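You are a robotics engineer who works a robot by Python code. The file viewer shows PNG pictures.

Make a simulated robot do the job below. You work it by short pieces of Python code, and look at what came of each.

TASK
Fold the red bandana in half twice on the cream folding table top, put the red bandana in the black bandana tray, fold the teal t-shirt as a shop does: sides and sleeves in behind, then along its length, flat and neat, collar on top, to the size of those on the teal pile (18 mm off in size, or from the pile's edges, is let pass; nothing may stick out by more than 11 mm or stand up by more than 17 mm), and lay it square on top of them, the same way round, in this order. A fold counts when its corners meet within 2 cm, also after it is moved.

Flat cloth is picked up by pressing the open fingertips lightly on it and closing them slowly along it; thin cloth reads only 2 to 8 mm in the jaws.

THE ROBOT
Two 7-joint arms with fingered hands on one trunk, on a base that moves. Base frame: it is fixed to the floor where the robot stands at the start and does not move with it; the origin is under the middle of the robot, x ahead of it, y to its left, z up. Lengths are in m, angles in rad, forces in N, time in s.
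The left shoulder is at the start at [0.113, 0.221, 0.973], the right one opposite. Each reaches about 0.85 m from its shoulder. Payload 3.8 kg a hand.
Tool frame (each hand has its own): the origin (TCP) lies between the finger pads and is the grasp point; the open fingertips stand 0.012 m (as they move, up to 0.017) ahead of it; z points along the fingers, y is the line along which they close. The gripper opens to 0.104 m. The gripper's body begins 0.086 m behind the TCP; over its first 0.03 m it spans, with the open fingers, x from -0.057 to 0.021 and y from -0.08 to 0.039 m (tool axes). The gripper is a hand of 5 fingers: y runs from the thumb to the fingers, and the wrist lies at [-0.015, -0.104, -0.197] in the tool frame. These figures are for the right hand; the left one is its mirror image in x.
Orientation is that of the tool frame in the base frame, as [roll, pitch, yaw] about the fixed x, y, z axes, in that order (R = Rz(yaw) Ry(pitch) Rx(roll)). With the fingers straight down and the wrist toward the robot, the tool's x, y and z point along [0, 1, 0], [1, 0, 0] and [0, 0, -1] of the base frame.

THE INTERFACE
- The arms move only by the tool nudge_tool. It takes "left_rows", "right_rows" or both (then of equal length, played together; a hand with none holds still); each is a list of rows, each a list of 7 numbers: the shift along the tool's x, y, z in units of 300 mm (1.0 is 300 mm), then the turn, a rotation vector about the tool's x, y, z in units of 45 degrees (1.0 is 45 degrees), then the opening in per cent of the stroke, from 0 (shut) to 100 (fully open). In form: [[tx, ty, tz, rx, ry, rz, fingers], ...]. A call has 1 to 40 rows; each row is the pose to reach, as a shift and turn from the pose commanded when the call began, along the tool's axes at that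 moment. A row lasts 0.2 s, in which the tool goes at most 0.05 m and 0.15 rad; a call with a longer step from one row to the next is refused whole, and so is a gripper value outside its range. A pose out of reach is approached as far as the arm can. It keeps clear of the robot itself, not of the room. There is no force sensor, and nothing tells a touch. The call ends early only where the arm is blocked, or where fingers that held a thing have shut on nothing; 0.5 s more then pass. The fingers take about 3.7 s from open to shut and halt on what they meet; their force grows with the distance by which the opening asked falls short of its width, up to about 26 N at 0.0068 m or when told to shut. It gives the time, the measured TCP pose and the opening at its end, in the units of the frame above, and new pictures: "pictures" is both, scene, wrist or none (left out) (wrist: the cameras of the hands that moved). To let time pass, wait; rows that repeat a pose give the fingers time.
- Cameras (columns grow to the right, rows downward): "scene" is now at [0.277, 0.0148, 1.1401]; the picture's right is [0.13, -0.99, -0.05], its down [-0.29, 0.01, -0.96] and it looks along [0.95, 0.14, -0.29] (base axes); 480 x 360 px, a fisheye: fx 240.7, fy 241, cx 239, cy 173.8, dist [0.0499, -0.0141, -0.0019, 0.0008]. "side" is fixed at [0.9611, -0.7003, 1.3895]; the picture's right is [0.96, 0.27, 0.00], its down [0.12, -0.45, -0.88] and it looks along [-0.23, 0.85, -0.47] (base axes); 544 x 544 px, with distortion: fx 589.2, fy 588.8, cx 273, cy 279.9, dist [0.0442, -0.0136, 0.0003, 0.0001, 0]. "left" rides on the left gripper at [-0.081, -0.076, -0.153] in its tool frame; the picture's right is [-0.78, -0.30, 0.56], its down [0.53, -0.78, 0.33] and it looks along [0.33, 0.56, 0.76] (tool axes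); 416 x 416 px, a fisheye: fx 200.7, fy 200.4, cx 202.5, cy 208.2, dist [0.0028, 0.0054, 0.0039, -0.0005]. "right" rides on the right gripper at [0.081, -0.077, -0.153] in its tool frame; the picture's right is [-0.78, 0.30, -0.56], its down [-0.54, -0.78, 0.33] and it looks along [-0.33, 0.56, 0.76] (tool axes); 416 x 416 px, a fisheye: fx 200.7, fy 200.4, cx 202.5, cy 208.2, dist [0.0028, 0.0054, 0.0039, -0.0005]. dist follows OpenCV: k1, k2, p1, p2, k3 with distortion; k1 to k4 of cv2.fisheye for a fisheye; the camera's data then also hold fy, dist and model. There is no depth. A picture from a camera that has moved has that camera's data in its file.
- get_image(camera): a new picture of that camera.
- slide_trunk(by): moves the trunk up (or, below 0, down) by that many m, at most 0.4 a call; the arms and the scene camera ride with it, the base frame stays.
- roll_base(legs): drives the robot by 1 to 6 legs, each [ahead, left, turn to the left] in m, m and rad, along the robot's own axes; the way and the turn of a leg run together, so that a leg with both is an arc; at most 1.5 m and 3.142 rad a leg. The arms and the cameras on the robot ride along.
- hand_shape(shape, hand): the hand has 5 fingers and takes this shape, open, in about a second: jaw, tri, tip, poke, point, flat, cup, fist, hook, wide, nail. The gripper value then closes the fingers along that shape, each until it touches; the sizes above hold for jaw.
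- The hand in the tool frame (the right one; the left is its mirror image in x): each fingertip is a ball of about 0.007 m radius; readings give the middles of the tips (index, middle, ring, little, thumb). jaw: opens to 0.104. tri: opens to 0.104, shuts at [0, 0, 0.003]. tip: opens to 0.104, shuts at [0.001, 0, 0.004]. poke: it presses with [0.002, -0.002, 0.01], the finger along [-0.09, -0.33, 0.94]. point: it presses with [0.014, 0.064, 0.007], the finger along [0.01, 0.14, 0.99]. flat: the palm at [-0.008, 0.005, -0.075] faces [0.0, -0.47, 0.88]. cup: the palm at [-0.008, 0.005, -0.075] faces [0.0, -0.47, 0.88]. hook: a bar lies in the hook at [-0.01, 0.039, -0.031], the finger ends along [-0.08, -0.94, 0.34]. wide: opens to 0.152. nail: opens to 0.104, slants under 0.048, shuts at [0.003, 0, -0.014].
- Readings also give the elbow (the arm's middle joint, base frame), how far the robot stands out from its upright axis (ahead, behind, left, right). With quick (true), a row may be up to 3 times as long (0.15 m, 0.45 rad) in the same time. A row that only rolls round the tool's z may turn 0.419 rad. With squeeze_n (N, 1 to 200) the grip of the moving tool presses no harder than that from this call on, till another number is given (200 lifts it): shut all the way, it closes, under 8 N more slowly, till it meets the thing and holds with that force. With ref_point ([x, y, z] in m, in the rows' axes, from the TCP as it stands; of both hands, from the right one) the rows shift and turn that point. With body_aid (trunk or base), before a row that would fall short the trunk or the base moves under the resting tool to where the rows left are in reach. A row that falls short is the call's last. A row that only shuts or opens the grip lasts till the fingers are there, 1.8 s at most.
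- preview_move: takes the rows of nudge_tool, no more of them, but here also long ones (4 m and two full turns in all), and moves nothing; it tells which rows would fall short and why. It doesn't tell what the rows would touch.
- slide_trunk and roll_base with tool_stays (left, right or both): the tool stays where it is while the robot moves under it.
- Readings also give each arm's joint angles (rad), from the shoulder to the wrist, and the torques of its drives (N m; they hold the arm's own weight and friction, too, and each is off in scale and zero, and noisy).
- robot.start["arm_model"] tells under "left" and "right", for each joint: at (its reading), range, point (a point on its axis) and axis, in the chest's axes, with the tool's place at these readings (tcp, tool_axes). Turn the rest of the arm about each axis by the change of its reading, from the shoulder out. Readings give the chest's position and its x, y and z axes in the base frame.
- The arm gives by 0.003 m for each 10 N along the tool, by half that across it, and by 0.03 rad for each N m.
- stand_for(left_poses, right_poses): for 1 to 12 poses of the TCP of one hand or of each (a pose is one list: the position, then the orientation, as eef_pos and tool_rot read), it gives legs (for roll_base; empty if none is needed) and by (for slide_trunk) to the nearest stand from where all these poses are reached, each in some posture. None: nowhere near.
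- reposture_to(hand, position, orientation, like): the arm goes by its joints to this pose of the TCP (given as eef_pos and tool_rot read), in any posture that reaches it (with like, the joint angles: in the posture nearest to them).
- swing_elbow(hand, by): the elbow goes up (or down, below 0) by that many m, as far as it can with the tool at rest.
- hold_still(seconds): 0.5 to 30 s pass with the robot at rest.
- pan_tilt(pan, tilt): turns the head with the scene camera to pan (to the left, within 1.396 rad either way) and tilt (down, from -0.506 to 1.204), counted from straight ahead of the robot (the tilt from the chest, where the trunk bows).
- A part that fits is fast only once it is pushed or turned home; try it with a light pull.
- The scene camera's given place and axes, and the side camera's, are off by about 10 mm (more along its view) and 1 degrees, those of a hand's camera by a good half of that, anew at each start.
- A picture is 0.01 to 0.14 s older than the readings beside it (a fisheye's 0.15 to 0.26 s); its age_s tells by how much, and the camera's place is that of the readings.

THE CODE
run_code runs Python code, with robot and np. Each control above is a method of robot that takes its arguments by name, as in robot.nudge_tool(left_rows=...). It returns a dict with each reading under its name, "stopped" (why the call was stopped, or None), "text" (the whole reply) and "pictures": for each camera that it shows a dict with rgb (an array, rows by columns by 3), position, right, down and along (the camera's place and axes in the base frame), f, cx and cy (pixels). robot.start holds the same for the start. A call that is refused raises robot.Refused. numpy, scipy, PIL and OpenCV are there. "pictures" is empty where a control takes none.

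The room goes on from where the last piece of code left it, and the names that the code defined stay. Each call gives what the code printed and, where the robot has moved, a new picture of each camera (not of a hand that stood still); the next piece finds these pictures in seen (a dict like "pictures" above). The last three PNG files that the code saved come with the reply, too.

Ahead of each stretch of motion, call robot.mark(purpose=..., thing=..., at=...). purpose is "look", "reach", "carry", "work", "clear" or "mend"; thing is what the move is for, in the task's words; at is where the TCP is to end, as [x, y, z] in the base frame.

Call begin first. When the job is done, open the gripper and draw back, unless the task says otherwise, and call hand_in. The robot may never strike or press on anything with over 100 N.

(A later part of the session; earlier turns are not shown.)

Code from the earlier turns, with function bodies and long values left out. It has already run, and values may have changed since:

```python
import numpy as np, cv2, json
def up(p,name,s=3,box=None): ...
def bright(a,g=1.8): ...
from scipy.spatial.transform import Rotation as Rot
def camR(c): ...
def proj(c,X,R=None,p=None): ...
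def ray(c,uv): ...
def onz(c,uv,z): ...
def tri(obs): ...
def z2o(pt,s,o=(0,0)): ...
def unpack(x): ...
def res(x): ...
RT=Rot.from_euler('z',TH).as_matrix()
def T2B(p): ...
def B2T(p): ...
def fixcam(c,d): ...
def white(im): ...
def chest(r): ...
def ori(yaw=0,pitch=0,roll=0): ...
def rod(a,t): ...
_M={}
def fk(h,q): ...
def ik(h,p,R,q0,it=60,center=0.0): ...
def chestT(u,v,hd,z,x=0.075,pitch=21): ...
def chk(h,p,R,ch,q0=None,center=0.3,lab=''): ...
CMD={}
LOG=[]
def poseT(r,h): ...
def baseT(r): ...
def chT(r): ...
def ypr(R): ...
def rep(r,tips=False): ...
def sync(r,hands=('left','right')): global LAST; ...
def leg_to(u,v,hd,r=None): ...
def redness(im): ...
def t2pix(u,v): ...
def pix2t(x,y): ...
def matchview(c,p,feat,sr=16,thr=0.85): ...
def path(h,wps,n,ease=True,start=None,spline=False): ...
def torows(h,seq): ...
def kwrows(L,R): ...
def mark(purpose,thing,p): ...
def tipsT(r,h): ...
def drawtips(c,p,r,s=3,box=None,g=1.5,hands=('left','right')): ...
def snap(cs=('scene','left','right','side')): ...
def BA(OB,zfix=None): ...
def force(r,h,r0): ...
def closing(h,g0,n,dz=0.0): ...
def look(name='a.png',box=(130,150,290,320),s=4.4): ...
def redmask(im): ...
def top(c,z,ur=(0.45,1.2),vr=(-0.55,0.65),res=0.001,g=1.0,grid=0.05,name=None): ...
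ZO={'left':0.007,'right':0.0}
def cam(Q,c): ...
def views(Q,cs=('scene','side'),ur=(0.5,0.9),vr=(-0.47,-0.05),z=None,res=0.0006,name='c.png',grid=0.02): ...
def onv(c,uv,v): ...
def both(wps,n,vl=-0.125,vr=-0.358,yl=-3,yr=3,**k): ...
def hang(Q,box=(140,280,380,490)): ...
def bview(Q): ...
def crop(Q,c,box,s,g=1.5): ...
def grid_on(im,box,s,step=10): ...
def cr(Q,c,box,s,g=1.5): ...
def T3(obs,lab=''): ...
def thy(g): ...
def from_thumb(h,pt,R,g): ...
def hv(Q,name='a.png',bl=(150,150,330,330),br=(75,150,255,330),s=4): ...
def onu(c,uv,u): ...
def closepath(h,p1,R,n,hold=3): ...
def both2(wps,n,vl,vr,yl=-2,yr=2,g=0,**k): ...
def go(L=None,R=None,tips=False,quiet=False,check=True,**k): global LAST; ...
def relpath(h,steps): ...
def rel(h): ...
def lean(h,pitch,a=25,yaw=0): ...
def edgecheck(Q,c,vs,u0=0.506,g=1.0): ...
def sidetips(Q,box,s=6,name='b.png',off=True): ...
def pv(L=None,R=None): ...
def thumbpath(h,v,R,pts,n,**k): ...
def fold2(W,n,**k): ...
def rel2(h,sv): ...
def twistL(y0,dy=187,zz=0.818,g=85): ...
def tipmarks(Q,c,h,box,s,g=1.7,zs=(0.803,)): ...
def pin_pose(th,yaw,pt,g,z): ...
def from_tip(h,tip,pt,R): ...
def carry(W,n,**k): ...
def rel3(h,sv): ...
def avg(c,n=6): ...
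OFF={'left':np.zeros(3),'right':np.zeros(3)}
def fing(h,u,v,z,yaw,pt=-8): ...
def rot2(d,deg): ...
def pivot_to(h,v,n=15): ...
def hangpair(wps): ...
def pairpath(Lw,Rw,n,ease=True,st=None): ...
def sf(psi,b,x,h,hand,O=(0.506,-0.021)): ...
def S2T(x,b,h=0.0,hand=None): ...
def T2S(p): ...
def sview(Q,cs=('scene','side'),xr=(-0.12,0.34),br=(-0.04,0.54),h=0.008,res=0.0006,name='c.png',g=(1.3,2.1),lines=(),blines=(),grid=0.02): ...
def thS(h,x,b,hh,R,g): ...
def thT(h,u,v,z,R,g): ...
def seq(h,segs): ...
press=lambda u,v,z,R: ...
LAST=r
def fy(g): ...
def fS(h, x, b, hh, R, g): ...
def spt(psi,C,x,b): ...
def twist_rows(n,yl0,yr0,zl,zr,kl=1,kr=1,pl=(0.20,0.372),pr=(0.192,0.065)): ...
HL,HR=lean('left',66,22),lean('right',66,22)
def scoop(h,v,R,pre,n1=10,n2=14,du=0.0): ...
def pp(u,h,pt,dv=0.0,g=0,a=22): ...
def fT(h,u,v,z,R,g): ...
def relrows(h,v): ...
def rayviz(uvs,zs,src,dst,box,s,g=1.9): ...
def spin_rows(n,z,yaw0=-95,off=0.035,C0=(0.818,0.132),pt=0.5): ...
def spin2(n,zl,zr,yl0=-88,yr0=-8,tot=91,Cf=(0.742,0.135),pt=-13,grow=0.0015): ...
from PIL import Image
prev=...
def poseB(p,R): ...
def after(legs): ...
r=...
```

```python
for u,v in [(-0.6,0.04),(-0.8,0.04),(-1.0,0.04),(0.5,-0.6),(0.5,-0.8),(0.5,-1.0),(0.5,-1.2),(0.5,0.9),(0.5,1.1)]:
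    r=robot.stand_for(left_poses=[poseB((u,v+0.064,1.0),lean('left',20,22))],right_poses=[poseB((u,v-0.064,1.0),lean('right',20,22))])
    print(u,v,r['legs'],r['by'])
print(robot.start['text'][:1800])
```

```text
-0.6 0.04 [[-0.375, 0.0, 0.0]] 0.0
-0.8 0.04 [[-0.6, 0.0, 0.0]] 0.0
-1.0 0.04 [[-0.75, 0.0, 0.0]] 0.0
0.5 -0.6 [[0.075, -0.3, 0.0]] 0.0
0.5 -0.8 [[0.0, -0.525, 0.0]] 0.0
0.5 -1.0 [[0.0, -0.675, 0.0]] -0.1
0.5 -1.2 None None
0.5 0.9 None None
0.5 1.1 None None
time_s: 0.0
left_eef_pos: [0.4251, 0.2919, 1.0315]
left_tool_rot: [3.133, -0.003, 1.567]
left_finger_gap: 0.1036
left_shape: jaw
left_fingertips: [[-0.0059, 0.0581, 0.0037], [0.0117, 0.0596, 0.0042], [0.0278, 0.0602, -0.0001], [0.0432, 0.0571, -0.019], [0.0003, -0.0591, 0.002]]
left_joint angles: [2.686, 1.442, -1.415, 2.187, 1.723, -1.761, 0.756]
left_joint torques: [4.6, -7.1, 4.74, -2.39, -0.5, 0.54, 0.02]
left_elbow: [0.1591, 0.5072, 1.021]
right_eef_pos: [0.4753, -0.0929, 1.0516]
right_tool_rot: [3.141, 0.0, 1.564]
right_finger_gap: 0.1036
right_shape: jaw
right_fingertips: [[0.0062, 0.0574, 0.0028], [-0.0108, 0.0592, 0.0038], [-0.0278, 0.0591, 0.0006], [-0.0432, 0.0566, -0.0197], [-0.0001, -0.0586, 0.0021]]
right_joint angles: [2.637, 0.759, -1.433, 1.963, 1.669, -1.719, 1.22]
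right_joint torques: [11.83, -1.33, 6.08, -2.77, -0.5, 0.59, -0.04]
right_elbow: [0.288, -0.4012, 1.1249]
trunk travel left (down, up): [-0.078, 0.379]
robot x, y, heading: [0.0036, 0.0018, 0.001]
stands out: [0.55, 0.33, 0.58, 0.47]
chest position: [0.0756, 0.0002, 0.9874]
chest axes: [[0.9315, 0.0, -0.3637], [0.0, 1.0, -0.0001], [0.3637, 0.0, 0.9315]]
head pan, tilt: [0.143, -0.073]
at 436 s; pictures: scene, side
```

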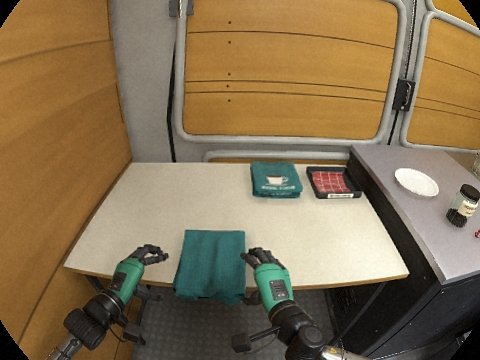

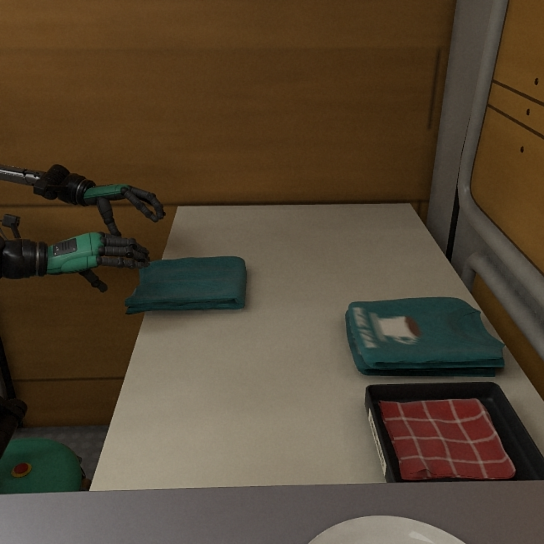

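```python
print(_M['left'][5].round(2).tolist()); print(_M['right'][5].round(2).tolist())
for h,v0 in (('left',0.064),('right',-0.064)):
    q=np.array(LAST[h+'_joint angles'])
    ch=chT(LAST)
    for u,z,pt in [(0.49,0.80,66),(0.52,0.90,55),(0.58,0.98,38),(0.63,1.04,25),(0.63,1.10,25)]:
        q=chk(h,(u,0.136+v0,z),lean(h,pt,22),ch,q,lab='hi pt%d'%pt)
    ch=chestT(0.038,0.041,0,1.026,0.058,17.5)
    q=chk(h,(0.63,0.136+v0,1.10),lean(h,25,22),ch,q,lab='low')
    ch=chestT(0.315,-0.086,0,1.026,0.058,17.5)
    for u,z,pt in [(0.905,1.10,25),(0.905,1.05,15),(0.98,1.02,5),(1.04,0.96,-5),(1.065,0.89,-10),(1.10,0.89,0),(1.12,0.89,10)]:
        q=chk(h,(u,-0.086+v0,z),lean(h,pt,22),ch,q,lab='fw pt%d'%pt)
```

```text
[[-1.15, 2.97], [-0.4, 2.57], [-2.57, 2.57], [0.03, 2.51], [-2.86, 2.86], [-2.01, 2.01], [-3.0, 3.0]]
[[-1.15, 2.97], [-0.4, 2.57], [-2.57, 2.57], [0.03, 2.51], [-2.86, 2.86], [-2.01, 2.01], [-3.0, 3.0]]
hi pt66 l [0.49 0.2  0.8 ] err 0.000 q [-0.26  0.26 -0.19  1.49 -0.01  0.72  0.35] marg 0.66 j2 elb [0.01 0.33 0.95]
hi pt55 l [0.52 0.2  0.9 ] err 0.000 q [-0.3   0.39 -0.15  1.97  0.08  0.12  0.44] marg 0.55 j4 elb [-0.    0.37  0.96]
hi pt38 l [0.58 0.2  0.98] err 0.000 q [ 0.07  0.61 -0.23  2.1   0.28 -0.55  0.64] marg 0.41 j4 elb [0.1  0.42 0.98]
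hi pt25 l [0.63 0.2  1.04] err 0.000 q [ 0.54  0.7  -0.4   1.96  0.59 -0.92  0.7 ] marg 0.56 j4 elb [0.2  0.44 1.03]
hi pt25 l [0.63 0.2  1.1 ] err 0.000 q [ 0.7   0.75 -0.43  1.98  0.67 -1.03  0.75] marg 0.53 j4 elb [0.22 0.45 1.06]
low l [0.63 0.2  1.1 ] err 0.000 q [ 1.58  0.88 -0.56  2.    1.06 -1.4   0.9 ] marg 0.51 j4 elb [0.33 0.48 0.98]
fw pt25 l [ 0.9  -0.02  1.1 ] err 0.000 q [ 1.84  0.75 -0.89  1.99  0.97 -1.39  1.15] marg 0.52 j4 elb [0.64 0.32 1.02]
fw pt15 l [ 0.9  -0.02  1.05] err 0.000 q [ 1.89  0.79 -1.04  1.95  1.11 -1.35  1.2 ] marg 0.56 j4 elb [0.63 0.32 1.03]
fw pt5 l [ 0.98 -0.02  1.02] err 0.000 q [ 1.95  0.63 -1.17  1.54  1.25 -1.29  1.01] marg 0.72 j6 elb [0.66 0.29 1.04]
fw pt-5 l [ 1.04 -0.02  0.96] err 0.000 q [ 1.95  0.43 -1.26  1.09  1.38 -1.25  0.8 ] marg 0.76 j6 elb [0.69 0.23 1.04]
fw pt-10 l [ 1.06 -0.02  0.89] err 0.000 q [ 1.88  0.31 -1.31  0.84  1.43 -1.19  0.67] marg 0.72 j2 elb [0.7  0.2  1.02]
fw pt0 l [ 1.1  -0.02  0.89] err 0.000 q [ 1.86  0.31 -1.31  0.83  1.35 -1.01  0.64] marg 0.71 j2 elb [0.7  0.2  1.02]
fw pt10 l [ 1.12 -0.02  0.89] err 0.000 q [ 1.82  0.36 -1.33  0.93  1.22 -0.83  0.7 ] marg 0.76 j2 elb [0.69 0.21 1.  ]
hi pt66 r [0.49 0.07 0.8 ] err 0.000 q [ 0.3   0.37 -1.25  1.35 -1.87 -1.04  2.5 ] marg 0.50 j7 elb [ 0.15 -0.26  0.95]
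hi pt55 r [0.52 0.07 0.9 ] err 0.000 q [ 0.25  0.47 -1.03  1.83 -1.33 -0.73  1.94] marg 0.68 j4 elb [ 0.14 -0.29  0.96]
hi pt38 r [0.58 0.07 0.98] err 0.000 q [ 0.56  0.46 -0.95  1.96 -0.35 -0.88  1.33] marg 0.55 j4 elb [ 0.22 -0.29  0.99]
hi pt25 r [0.63 0.07 1.04] err 0.000 q [ 0.91  0.43 -0.94  1.82  0.2  -1.07  1.18] marg 0.69 j4 elb [ 0.29 -0.28  1.05]
hi pt25 r [0.63 0.07 1.1 ] err 0.000 q [ 1.08  0.45 -0.97  1.85  0.33 -1.17  1.19] marg 0.67 j4 elb [ 0.31 -0.28  1.09]
low r [0.63 0.07 1.1 ] err 0.000 q [ 1.88  0.44 -0.96  1.87  0.79 -1.49  1.26] marg 0.52 j6 elb [ 0.41 -0.28  1.03]
fw pt25 r [ 0.9  -0.15  1.1 ] err 0.000 q [ 1.89  0.78 -0.96  1.99  1.   -1.35  1.18] marg 0.52 j4 elb [ 0.64 -0.49  1.04]
fw pt15 r [ 0.9  -0.15  1.05] err 0.000 q [ 1.93  0.8  -1.08  1.95  1.13 -1.33  1.21] marg 0.56 j4 elb [ 0.63 -0.5   1.04]
fw pt5 r [ 0.98 -0.15  1.02] err 0.000 q [ 1.97  0.64 -1.2   1.54  1.26 -1.28  1.02] marg 0.73 j6 elb [ 0.66 -0.46  1.05]
fw pt-5 r [ 1.04 -0.15  0.96] err 0.000 q [ 1.95  0.43 -1.28  1.09  1.39 -1.24  0.8 ] marg 0.77 j6 elb [ 0.69 -0.4   1.04]
fw pt-10 r [ 1.06 -0.15  0.89] err 0.000 q [ 1.88  0.31 -1.32  0.84  1.44 -1.18  0.67] marg 0.72 j2 elb [ 0.7  -0.37  1.02]
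fw pt0 r [ 1.1  -0.15  0.89] err 0.000 q [ 1.86  0.31 -1.32  0.83  1.36 -1.    0.64] marg 0.71 j2 elb [ 0.7  -0.37  1.02]
fw pt10 r [ 1.12 -0.15  0.89] err 0.000 q [ 1.82  0.36 -1.33  0.93  1.23 -0.83  0.71] marg 0.76 j2 elb [ 0.69 -0.38  1.  ]
at 436 s; pictures: none, as the robot has not moved
```

```python
vL,vR=0.200,0.072
def scoop2(h,v,R,zlow,du=0.0,n1=10,n2=15):
    a=path(h,[thT(h,0.432,v,0.79,lean(h,52,22),98),thT(h,0.455,v,zlow+0.005,R,100)],n1,ease=False)
    b=path(h,[thT(h,u+du,v,z,R,g) for u,z,g in [(0.480,zlow,100),(0.502,zlow+0.004,99),(0.5005,0.752,80),(0.498,0.765,67),(0.493,0.776,56),(0.489,0.785,47)]],n2,ease=False,start=a[-1])
    return a+b
Lr=scoop2('left',vL,HL,0.729,du=0.002); Rr=scoop2('right',vR,HR,0.735)
for s,h in ((Lr,'left'),(Rr,'right')):
    for p,R,g in s[8::2]:
        f=p+R@np.array([0,fy(g),0.004])-[0,0,ZO[h]]; t=p+R@np.array([0,thy(g),0.003])-[0,0,ZO[h]]
        print(h,t.round(3),f.round(3),round(g))
print(robot.preview_move(**kwrows(Lr,Rr))['text'][:400])
```

```text
left [0.449 0.2   0.745] [0.503 0.2   0.85 ] 100
left [0.461 0.2   0.732] [0.51 0.2  0.84] 100
left [0.472 0.2   0.73 ] [0.521 0.2   0.838] 100
left [0.483 0.2   0.729] [0.533 0.2   0.837] 100
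left [0.498 0.2   0.731] [0.547 0.2   0.838] 99
left [0.504 0.2   0.736] [0.552 0.2   0.84 ] 95
left [0.502 0.2   0.756] [0.541 0.2   0.842] 76
left [0.497 0.2   0.771] [0.53  0.2   0.842] 61
left [0.491 0.2   0.785] [0.518 0.2   0.843] 47
right [0.449 0.072 0.749] [0.503 0.072 0.855] 100
right [0.46  0.072 0.738] [0.509 0.072 0.846] 100
right [0.471 0.072 0.736] [0.52  0.072 0.844] 100
right [0.481 0.072 0.735] [0.53  0.072 0.843] 100
right [0.495 0.072 0.736] [0.544 0.072 0.844] 99
right [0.502 0.072 0.74 ] [0.551 0.072 0.846] 98
right [0.499 0.072 0.758] [0.537 0.072 0.842] 74
right [0.495 0.072 0.772] [0.527 0.072 0.842] 60
right [0.489 0.072 0.785] [0.516 0.072 0.843] 47
every row is in reach
left fingertips at the last pose, as now bent (base frame): [[0.443, 0.337, 0.864], [0.444, 0.355, 0.867], [0.443, 0.372, 0.868], [0.427, 0.389, 0.871], [0.403, 0.332, 0.774]]
right fingertips at the last pose, as now bent (base frame): [[0.476, 0.227, 0.863], [0.486, 0.213, 0.861], [0.493, 0.199, 0.861], [0.491, 0.176, 0.865], [0.438, 0.209, 0.767]]
at 436 s; pictures: scene, side
```

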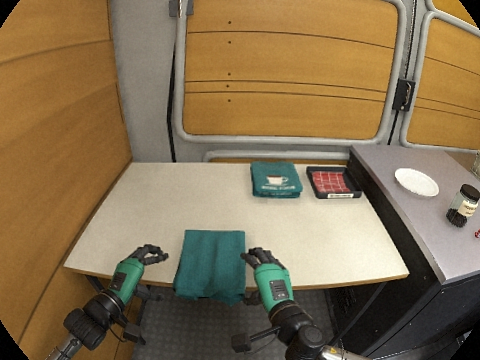

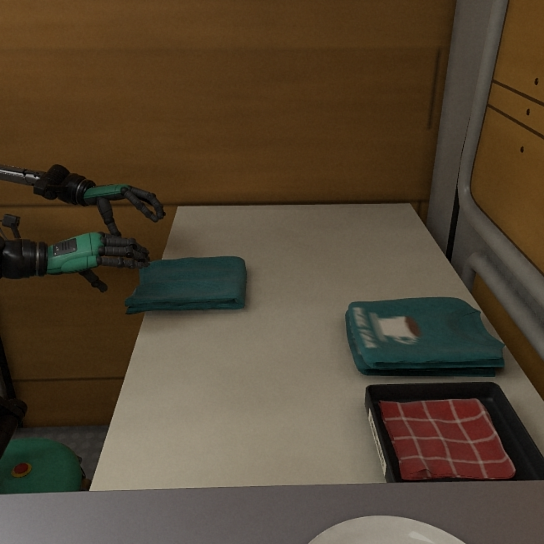

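```python
mark('reach','teal t-shirt',Lr[-1][0])
r=go(Lr,Rr,tips=True)
Q=snap()
hv(Q,'a.png')
sidetips(Q,(70,230,270,340),s=8,name='b.png')
Image.fromarray(cr(Q,'scene',(140,210,290,330),8,1.3)).save('c.png')
```

```text
t 441.7 stopped None base [0.039 0.041 0.074] chest [0.031 0.042 1.226]
  left [0.5013 0.2006 0.8237] [  0.1  66.2 -22. ] dev [-0.4 -0.5  0.9] gap 0.0519 elb [0.   0.33 0.95] q [-0.26  0.25 -0.16  1.57 -0.04  0.64  0.39]
    tips [[-0.0056, 0.0321, 0.0041], [0.0117, 0.0327, 0.0038], [0.0274, 0.032, 0.0005], [0.0431, 0.0332, -0.0119], [0.0003, -0.0336, 0.0034]] tq [3.16, 1.5, 1.11, 5.45, 0.21, 1.12, 0.02]
  right [0.4991 0.0708 0.8164] [-0.5 65.8 22.3] dev [-0.6 -0.1  0.6] gap 0.0493 elb [ 0.14 -0.26  0.95] q [ 0.26  0.37 -1.17  1.41 -1.89 -0.97  2.47]
    tips [[0.0056, 0.0317, 0.0034], [-0.011, 0.0322, 0.0042], [-0.027, 0.0295, 0.0003], [-0.0429, 0.0307, -0.011], [-0.0001, -0.0322, 0.0028]] tq [8.75, -0.92, 2.14, 5.52, -0.51, -0.78, 0.0]
at 442 s; pictures: scene, right, left, side, a.png, b.png, c.png
```

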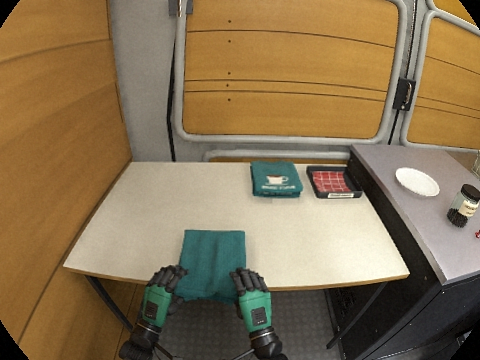

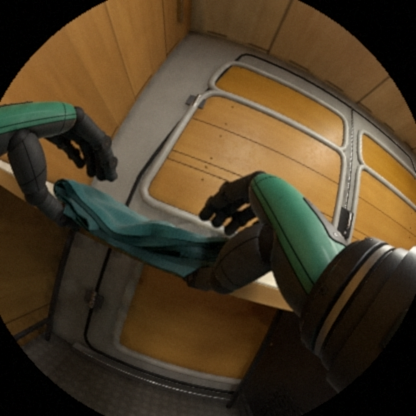

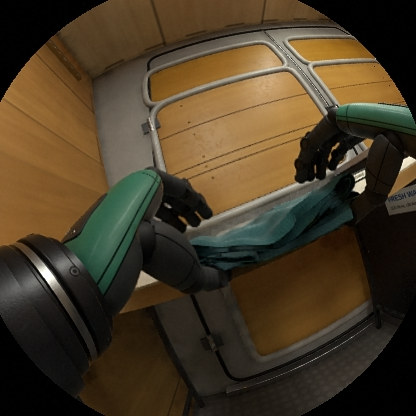

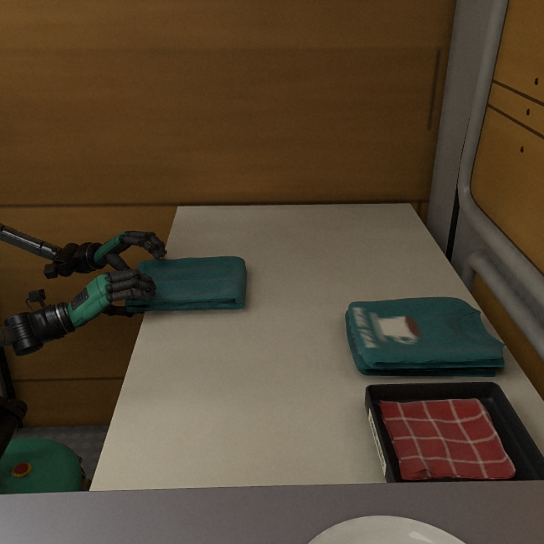

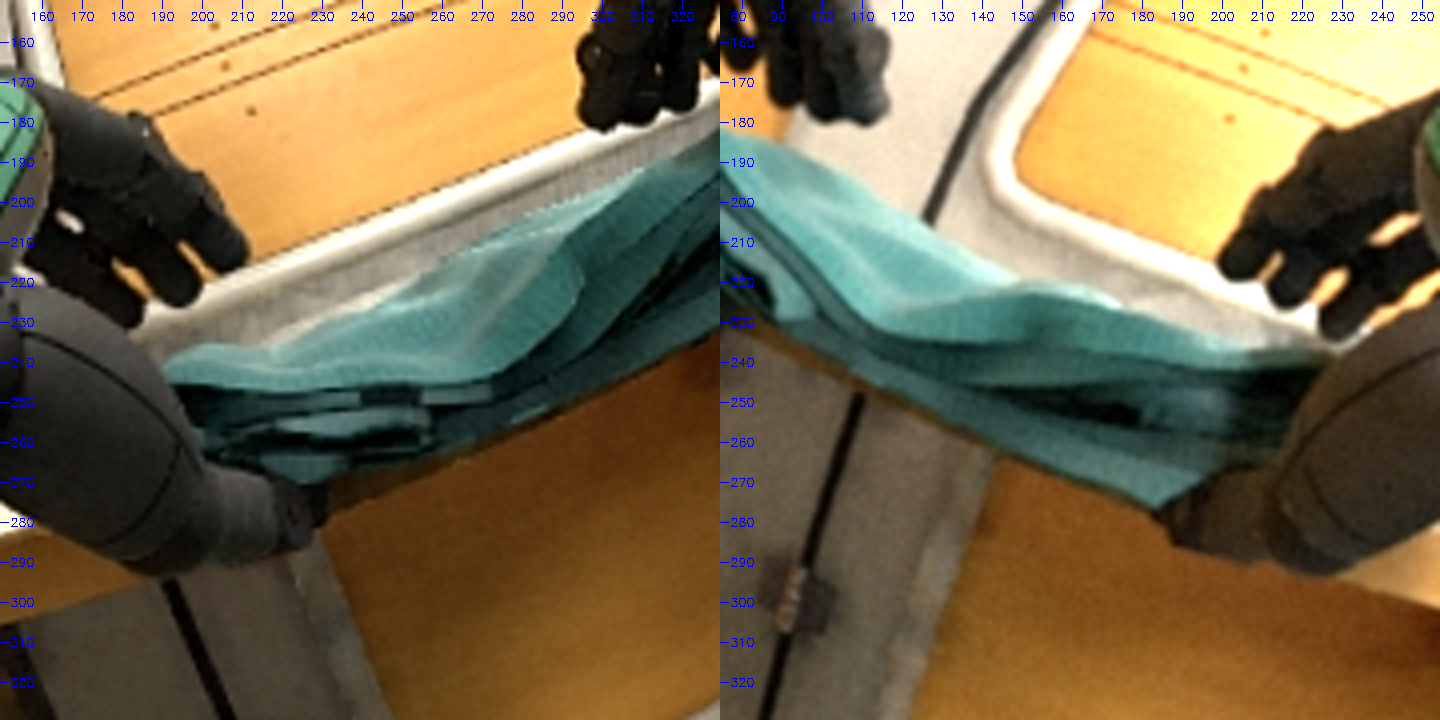

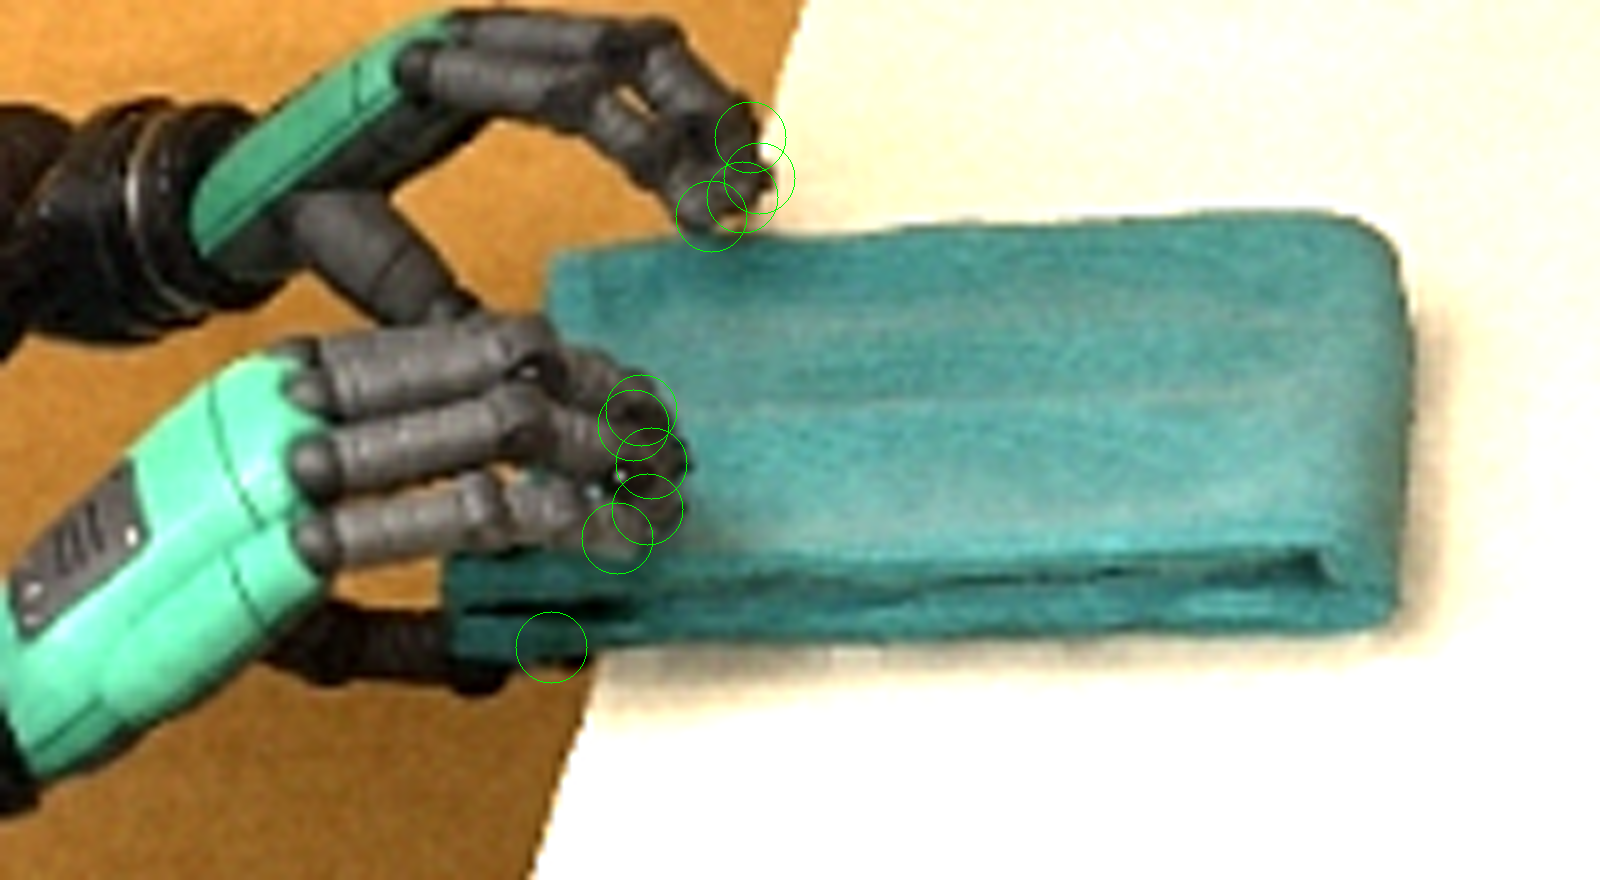

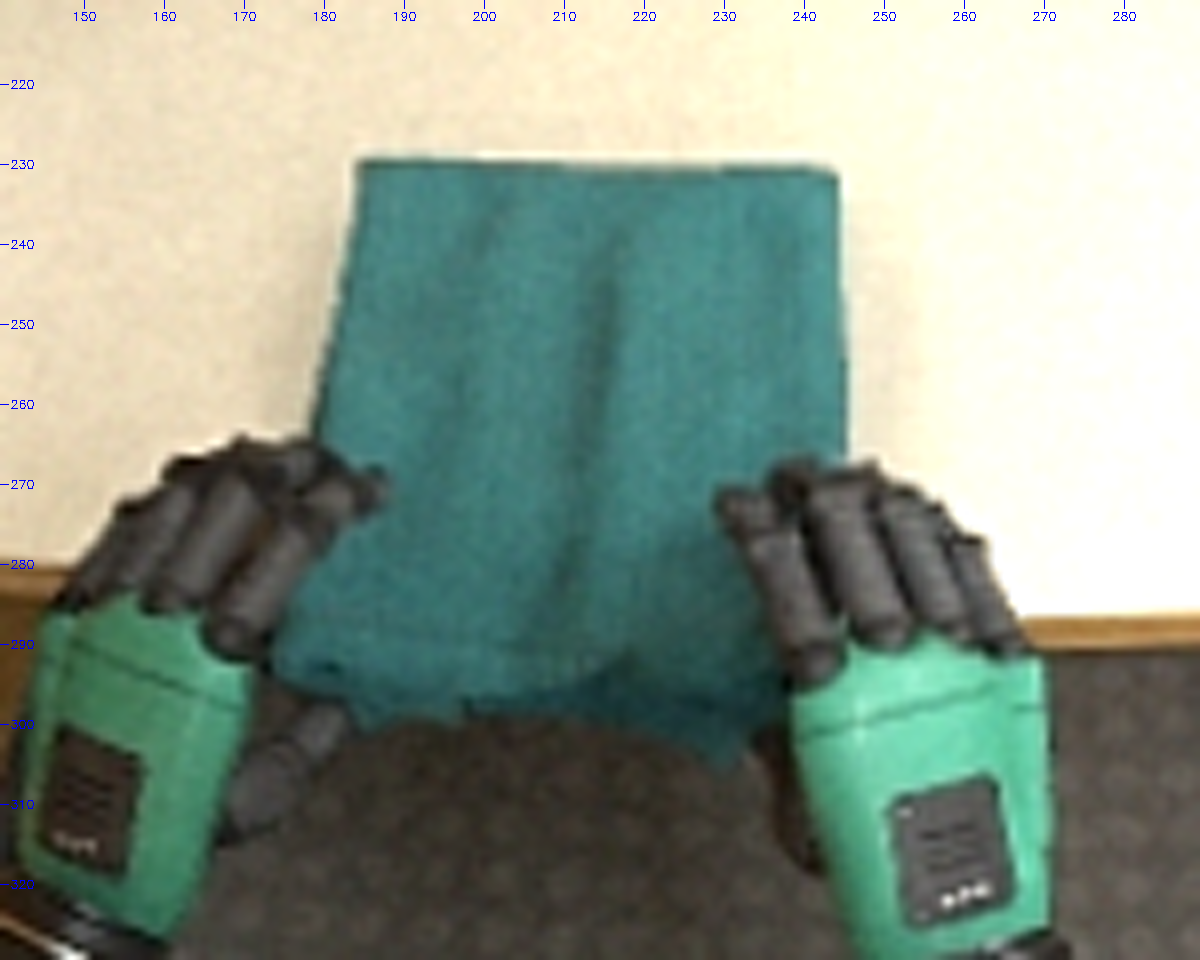

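```python
Qz={c:dict(Q[c]) for c in Q}
for c in ('left','right','scene'): Qz[c]['rgb']=avg(c,6) if not isinstance(avg(c,1),dict) else avg(c,6)['rgb']
Image.fromarray(np.hstack([cr(Qz,'left',(180,215,290,300),9,2.6),cr(Qz,'right',(30,160,140,245),9,2.6)])).save('a.png')
Image.fromarray(np.hstack([cr(Qz,'left',(280,155,390,240),9,2.6),cr(Qz,'right',(130,215,240,300),9,2.6)])).save('b.png')
Image.fromarray(cr(Qz,'scene',(160,265,255,320),16,1.8)).save('c.png')
```

```text
at 442 s; pictures: a.png, b.png, c.png
```

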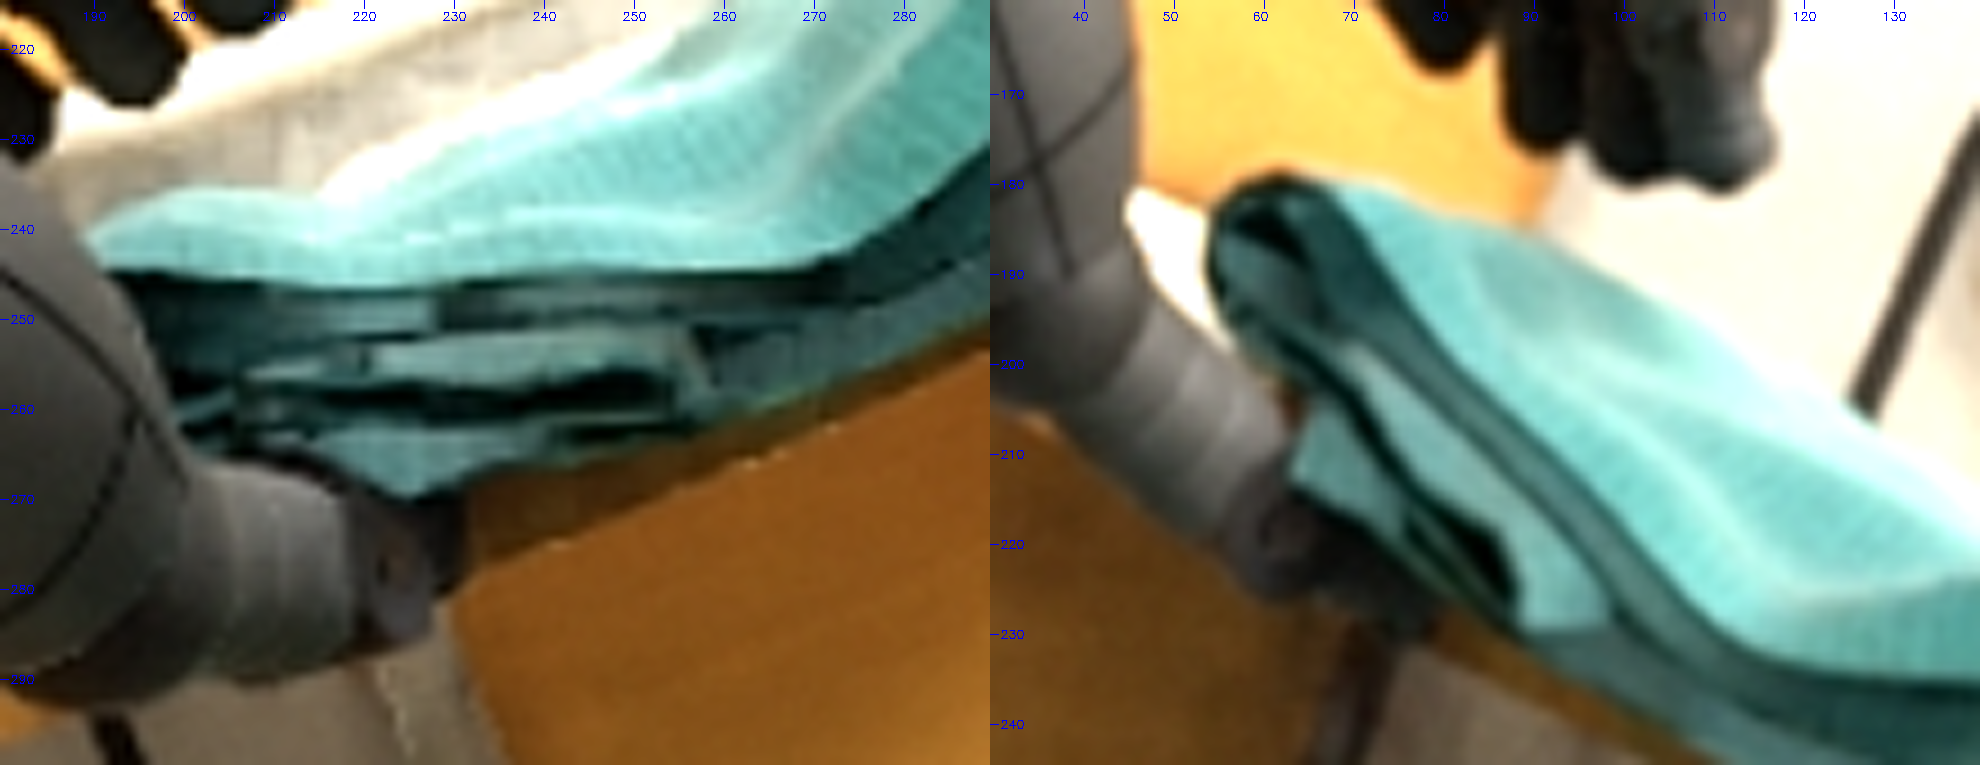

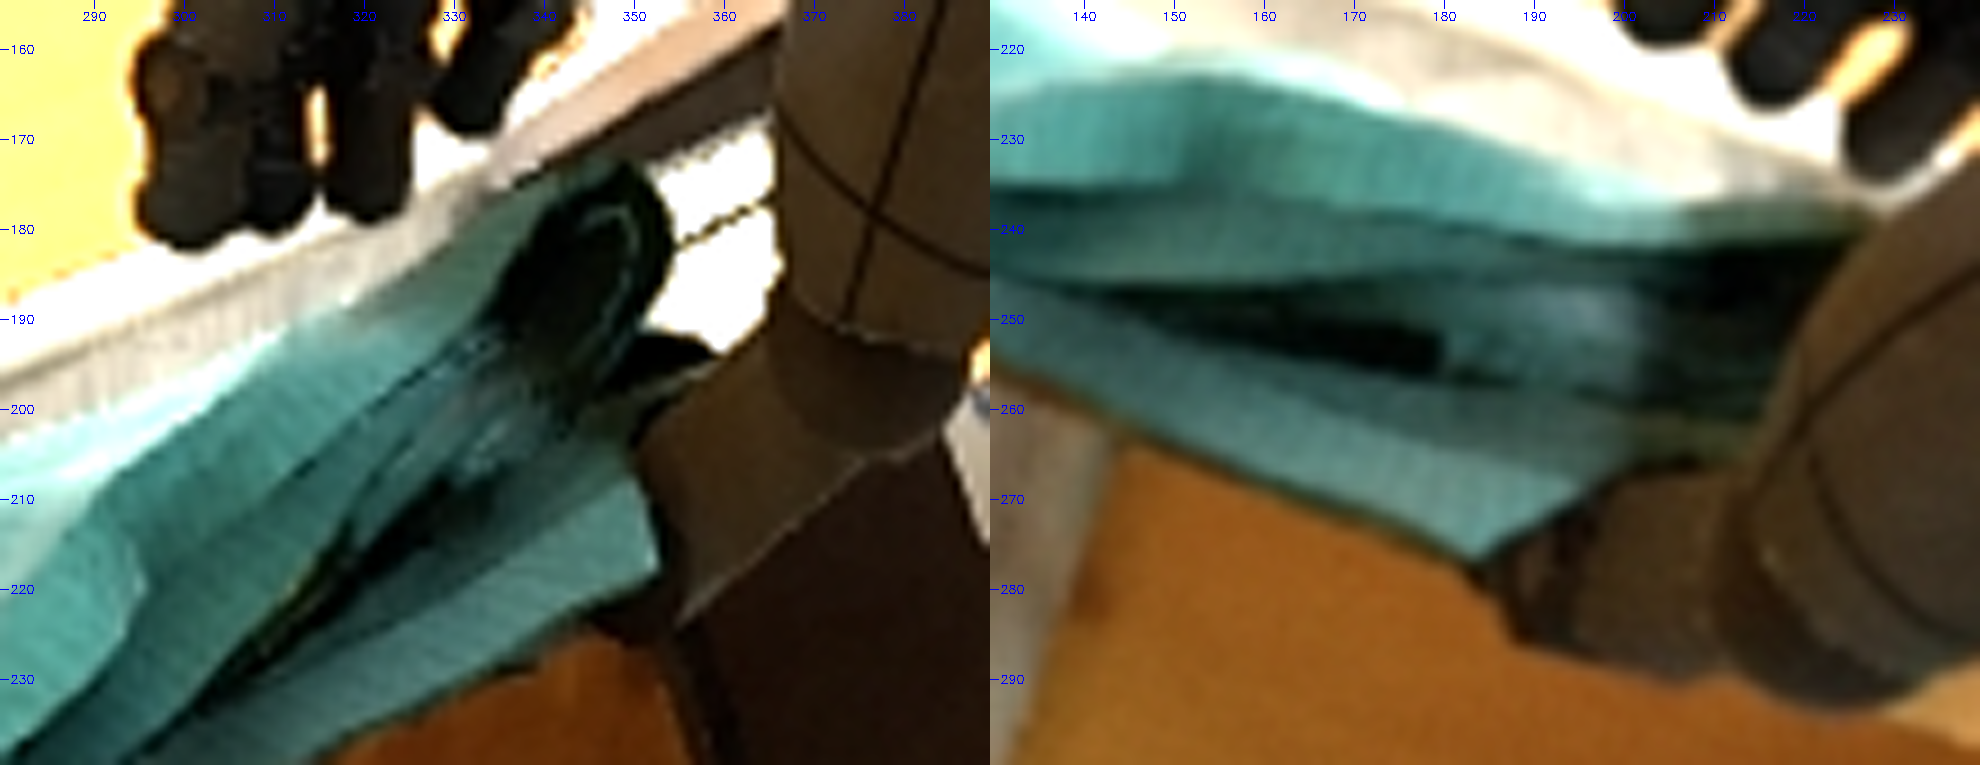

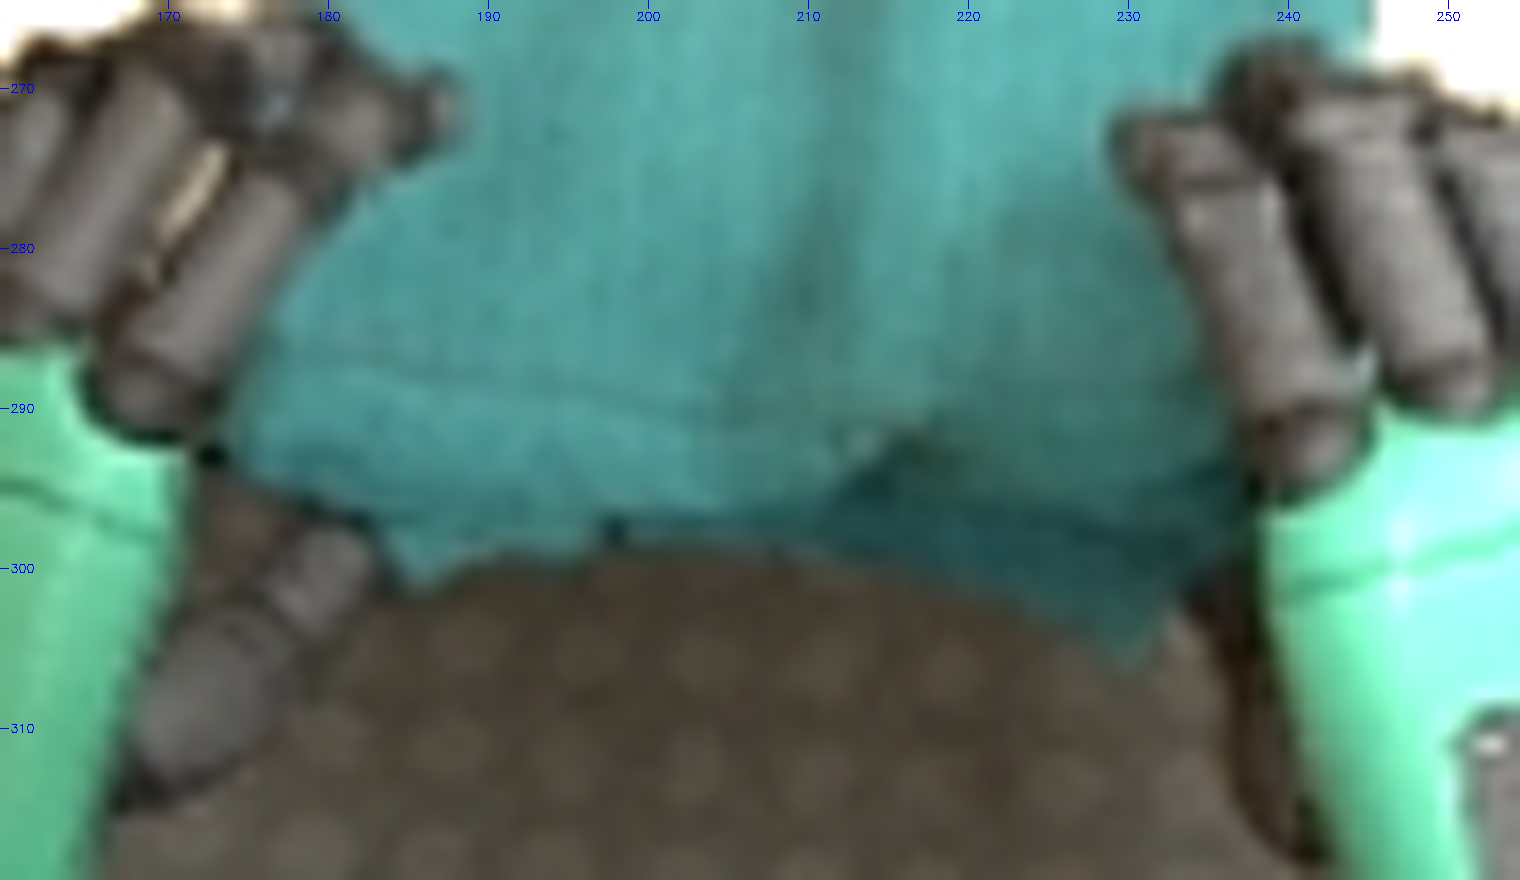

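```python
cl,crr,cs,cd=[cam(Q,c) for c in ('left','right','scene','side')]
T3([(cl,(225,269.5)),(crr,(63,212.5)),(cs,(185.5,301.5))],'L collar tip')
T3([(cl,(225,269.5)),(crr,(63,212.5))],'L collar tip hands')
T3([(cl,(352.5,218)),(crr,(183.5,276.5)),(cs,(230,306.5))],'R collar tip')
T3([(cl,(352.5,218)),(crr,(183.5,276.5))],'R collar tip hands')
T3([(crr,(55,184)),(cs,(174,293)),(cd,(138.5,262.5))],'L hem')
T3([(cl,(351,176)),(cd,(125.5,300))],'R hem')
T3([(cl,(258,256)),(crr,(89,229)),(cs,(196,299))],'L sleeve tip')
for h in ('left','right'): print(h,(tipsT(LAST,h)-[0,0,ZO[h]]).round(3), OFF[h])
```

```text
L collar tip [0.4567 0.1943 0.7931] [array([0.5, 1. ]), array([ 1. , -0.6]), array([-0.3,  0.1])]
L collar tip hands [0.4557 0.1944 0.7932] [array([0.4, 1.1]), array([ 0.4, -0.9])]
R collar tip [0.4552 0.0795 0.7858] [array([3.3, 0.3]), array([-2. , -1.5]), array([-0.1, -0.7])]
R collar tip hands [0.4626 0.0772 0.7848] [array([0.5, 1.1]), array([ 0.5, -1.2])]
L hem [0.4665 0.2239 0.8144] [array([ 1.9, -2.1]), array([-0.7,  0.4]), array([0.4, 1.2])]
R hem [0.4698 0.0544 0.8196] [array([-0.3, -0.2]), array([-0.1,  0.2])]
L sleeve tip [0.4675 0.1681 0.7903] [array([0. , 2.5]), array([ 2. , -1.7]), array([-0.1,  0.2])]
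left [[0.516 0.194 0.845]
 [0.522 0.21  0.843]
 [0.524 0.226 0.842]
 [0.519 0.245 0.845]
 [0.491 0.2   0.785]] [0. 0. 0.]
right [[0.513 0.077 0.845]
 [0.52  0.062 0.842]
 [0.521 0.046 0.839]
 [0.517 0.027 0.842]
 [0.488 0.072 0.786]] [0. 0. 0.]
at 442 s; pictures: none, as the robot has not moved
```

```python
Lr=closepath('left',from_thumb('left',(0.491,vL,0.799),HL,0),HL,9)
Rr=closepath('right',from_thumb('right',(0.490,vR,0.799),HR,0),HR,9)
r=go(Lr,Rr,tips=True,squeeze_n=18)
Q=snap()
hv(Q,'a.png')
sidetips(Q,(70,230,270,340),s=8,name='b.png')
Image.fromarray(cr(Q,'scene',(140,210,290,330),8,1.3)).save('c.png')
```

```text
t 444.9 stopped None base [0.039 0.041 0.074] chest [0.03  0.041 1.227]
  left [0.4906 0.201  0.8169] [ -0.1  66.6 -21.7] dev [-1.1 -0.1  2.5] gap 0.0 elb [-0.    0.33  0.95] q [-0.28  0.25 -0.16  1.55 -0.04  0.68  0.38]
    tips [[-0.0079, 0.0039, 0.0048], [0.0104, 0.0084, 0.0062], [0.0277, 0.0029, 0.0013], [0.043, 0.0023, -0.0121], [0.0001, -0.0114, 0.0036]] tq [0.63, 2.11, 0.73, 3.92, 0.06, 0.09, 0.03]
  right [0.4907 0.0705 0.8105] [-0.5 66.3 22.3] dev [-0.1 -0.3  3.1] gap 0.0 elb [ 0.14 -0.26  0.95] q [ 0.26  0.37 -1.19  1.39 -1.91 -1.    2.48]
    tips [[0.0081, 0.0048, 0.0054], [-0.0097, 0.0076, 0.0062], [-0.0278, 0.0016, 0.0017], [-0.0432, 0.0022, -0.0122], [0.0004, -0.0126, 0.0035]] tq [4.55, 0.54, -0.02, 3.58, 0.12, 0.79, 0.0]
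at 445 s; pictures: scene, right, left, side, a.png, b.png, c.png
```

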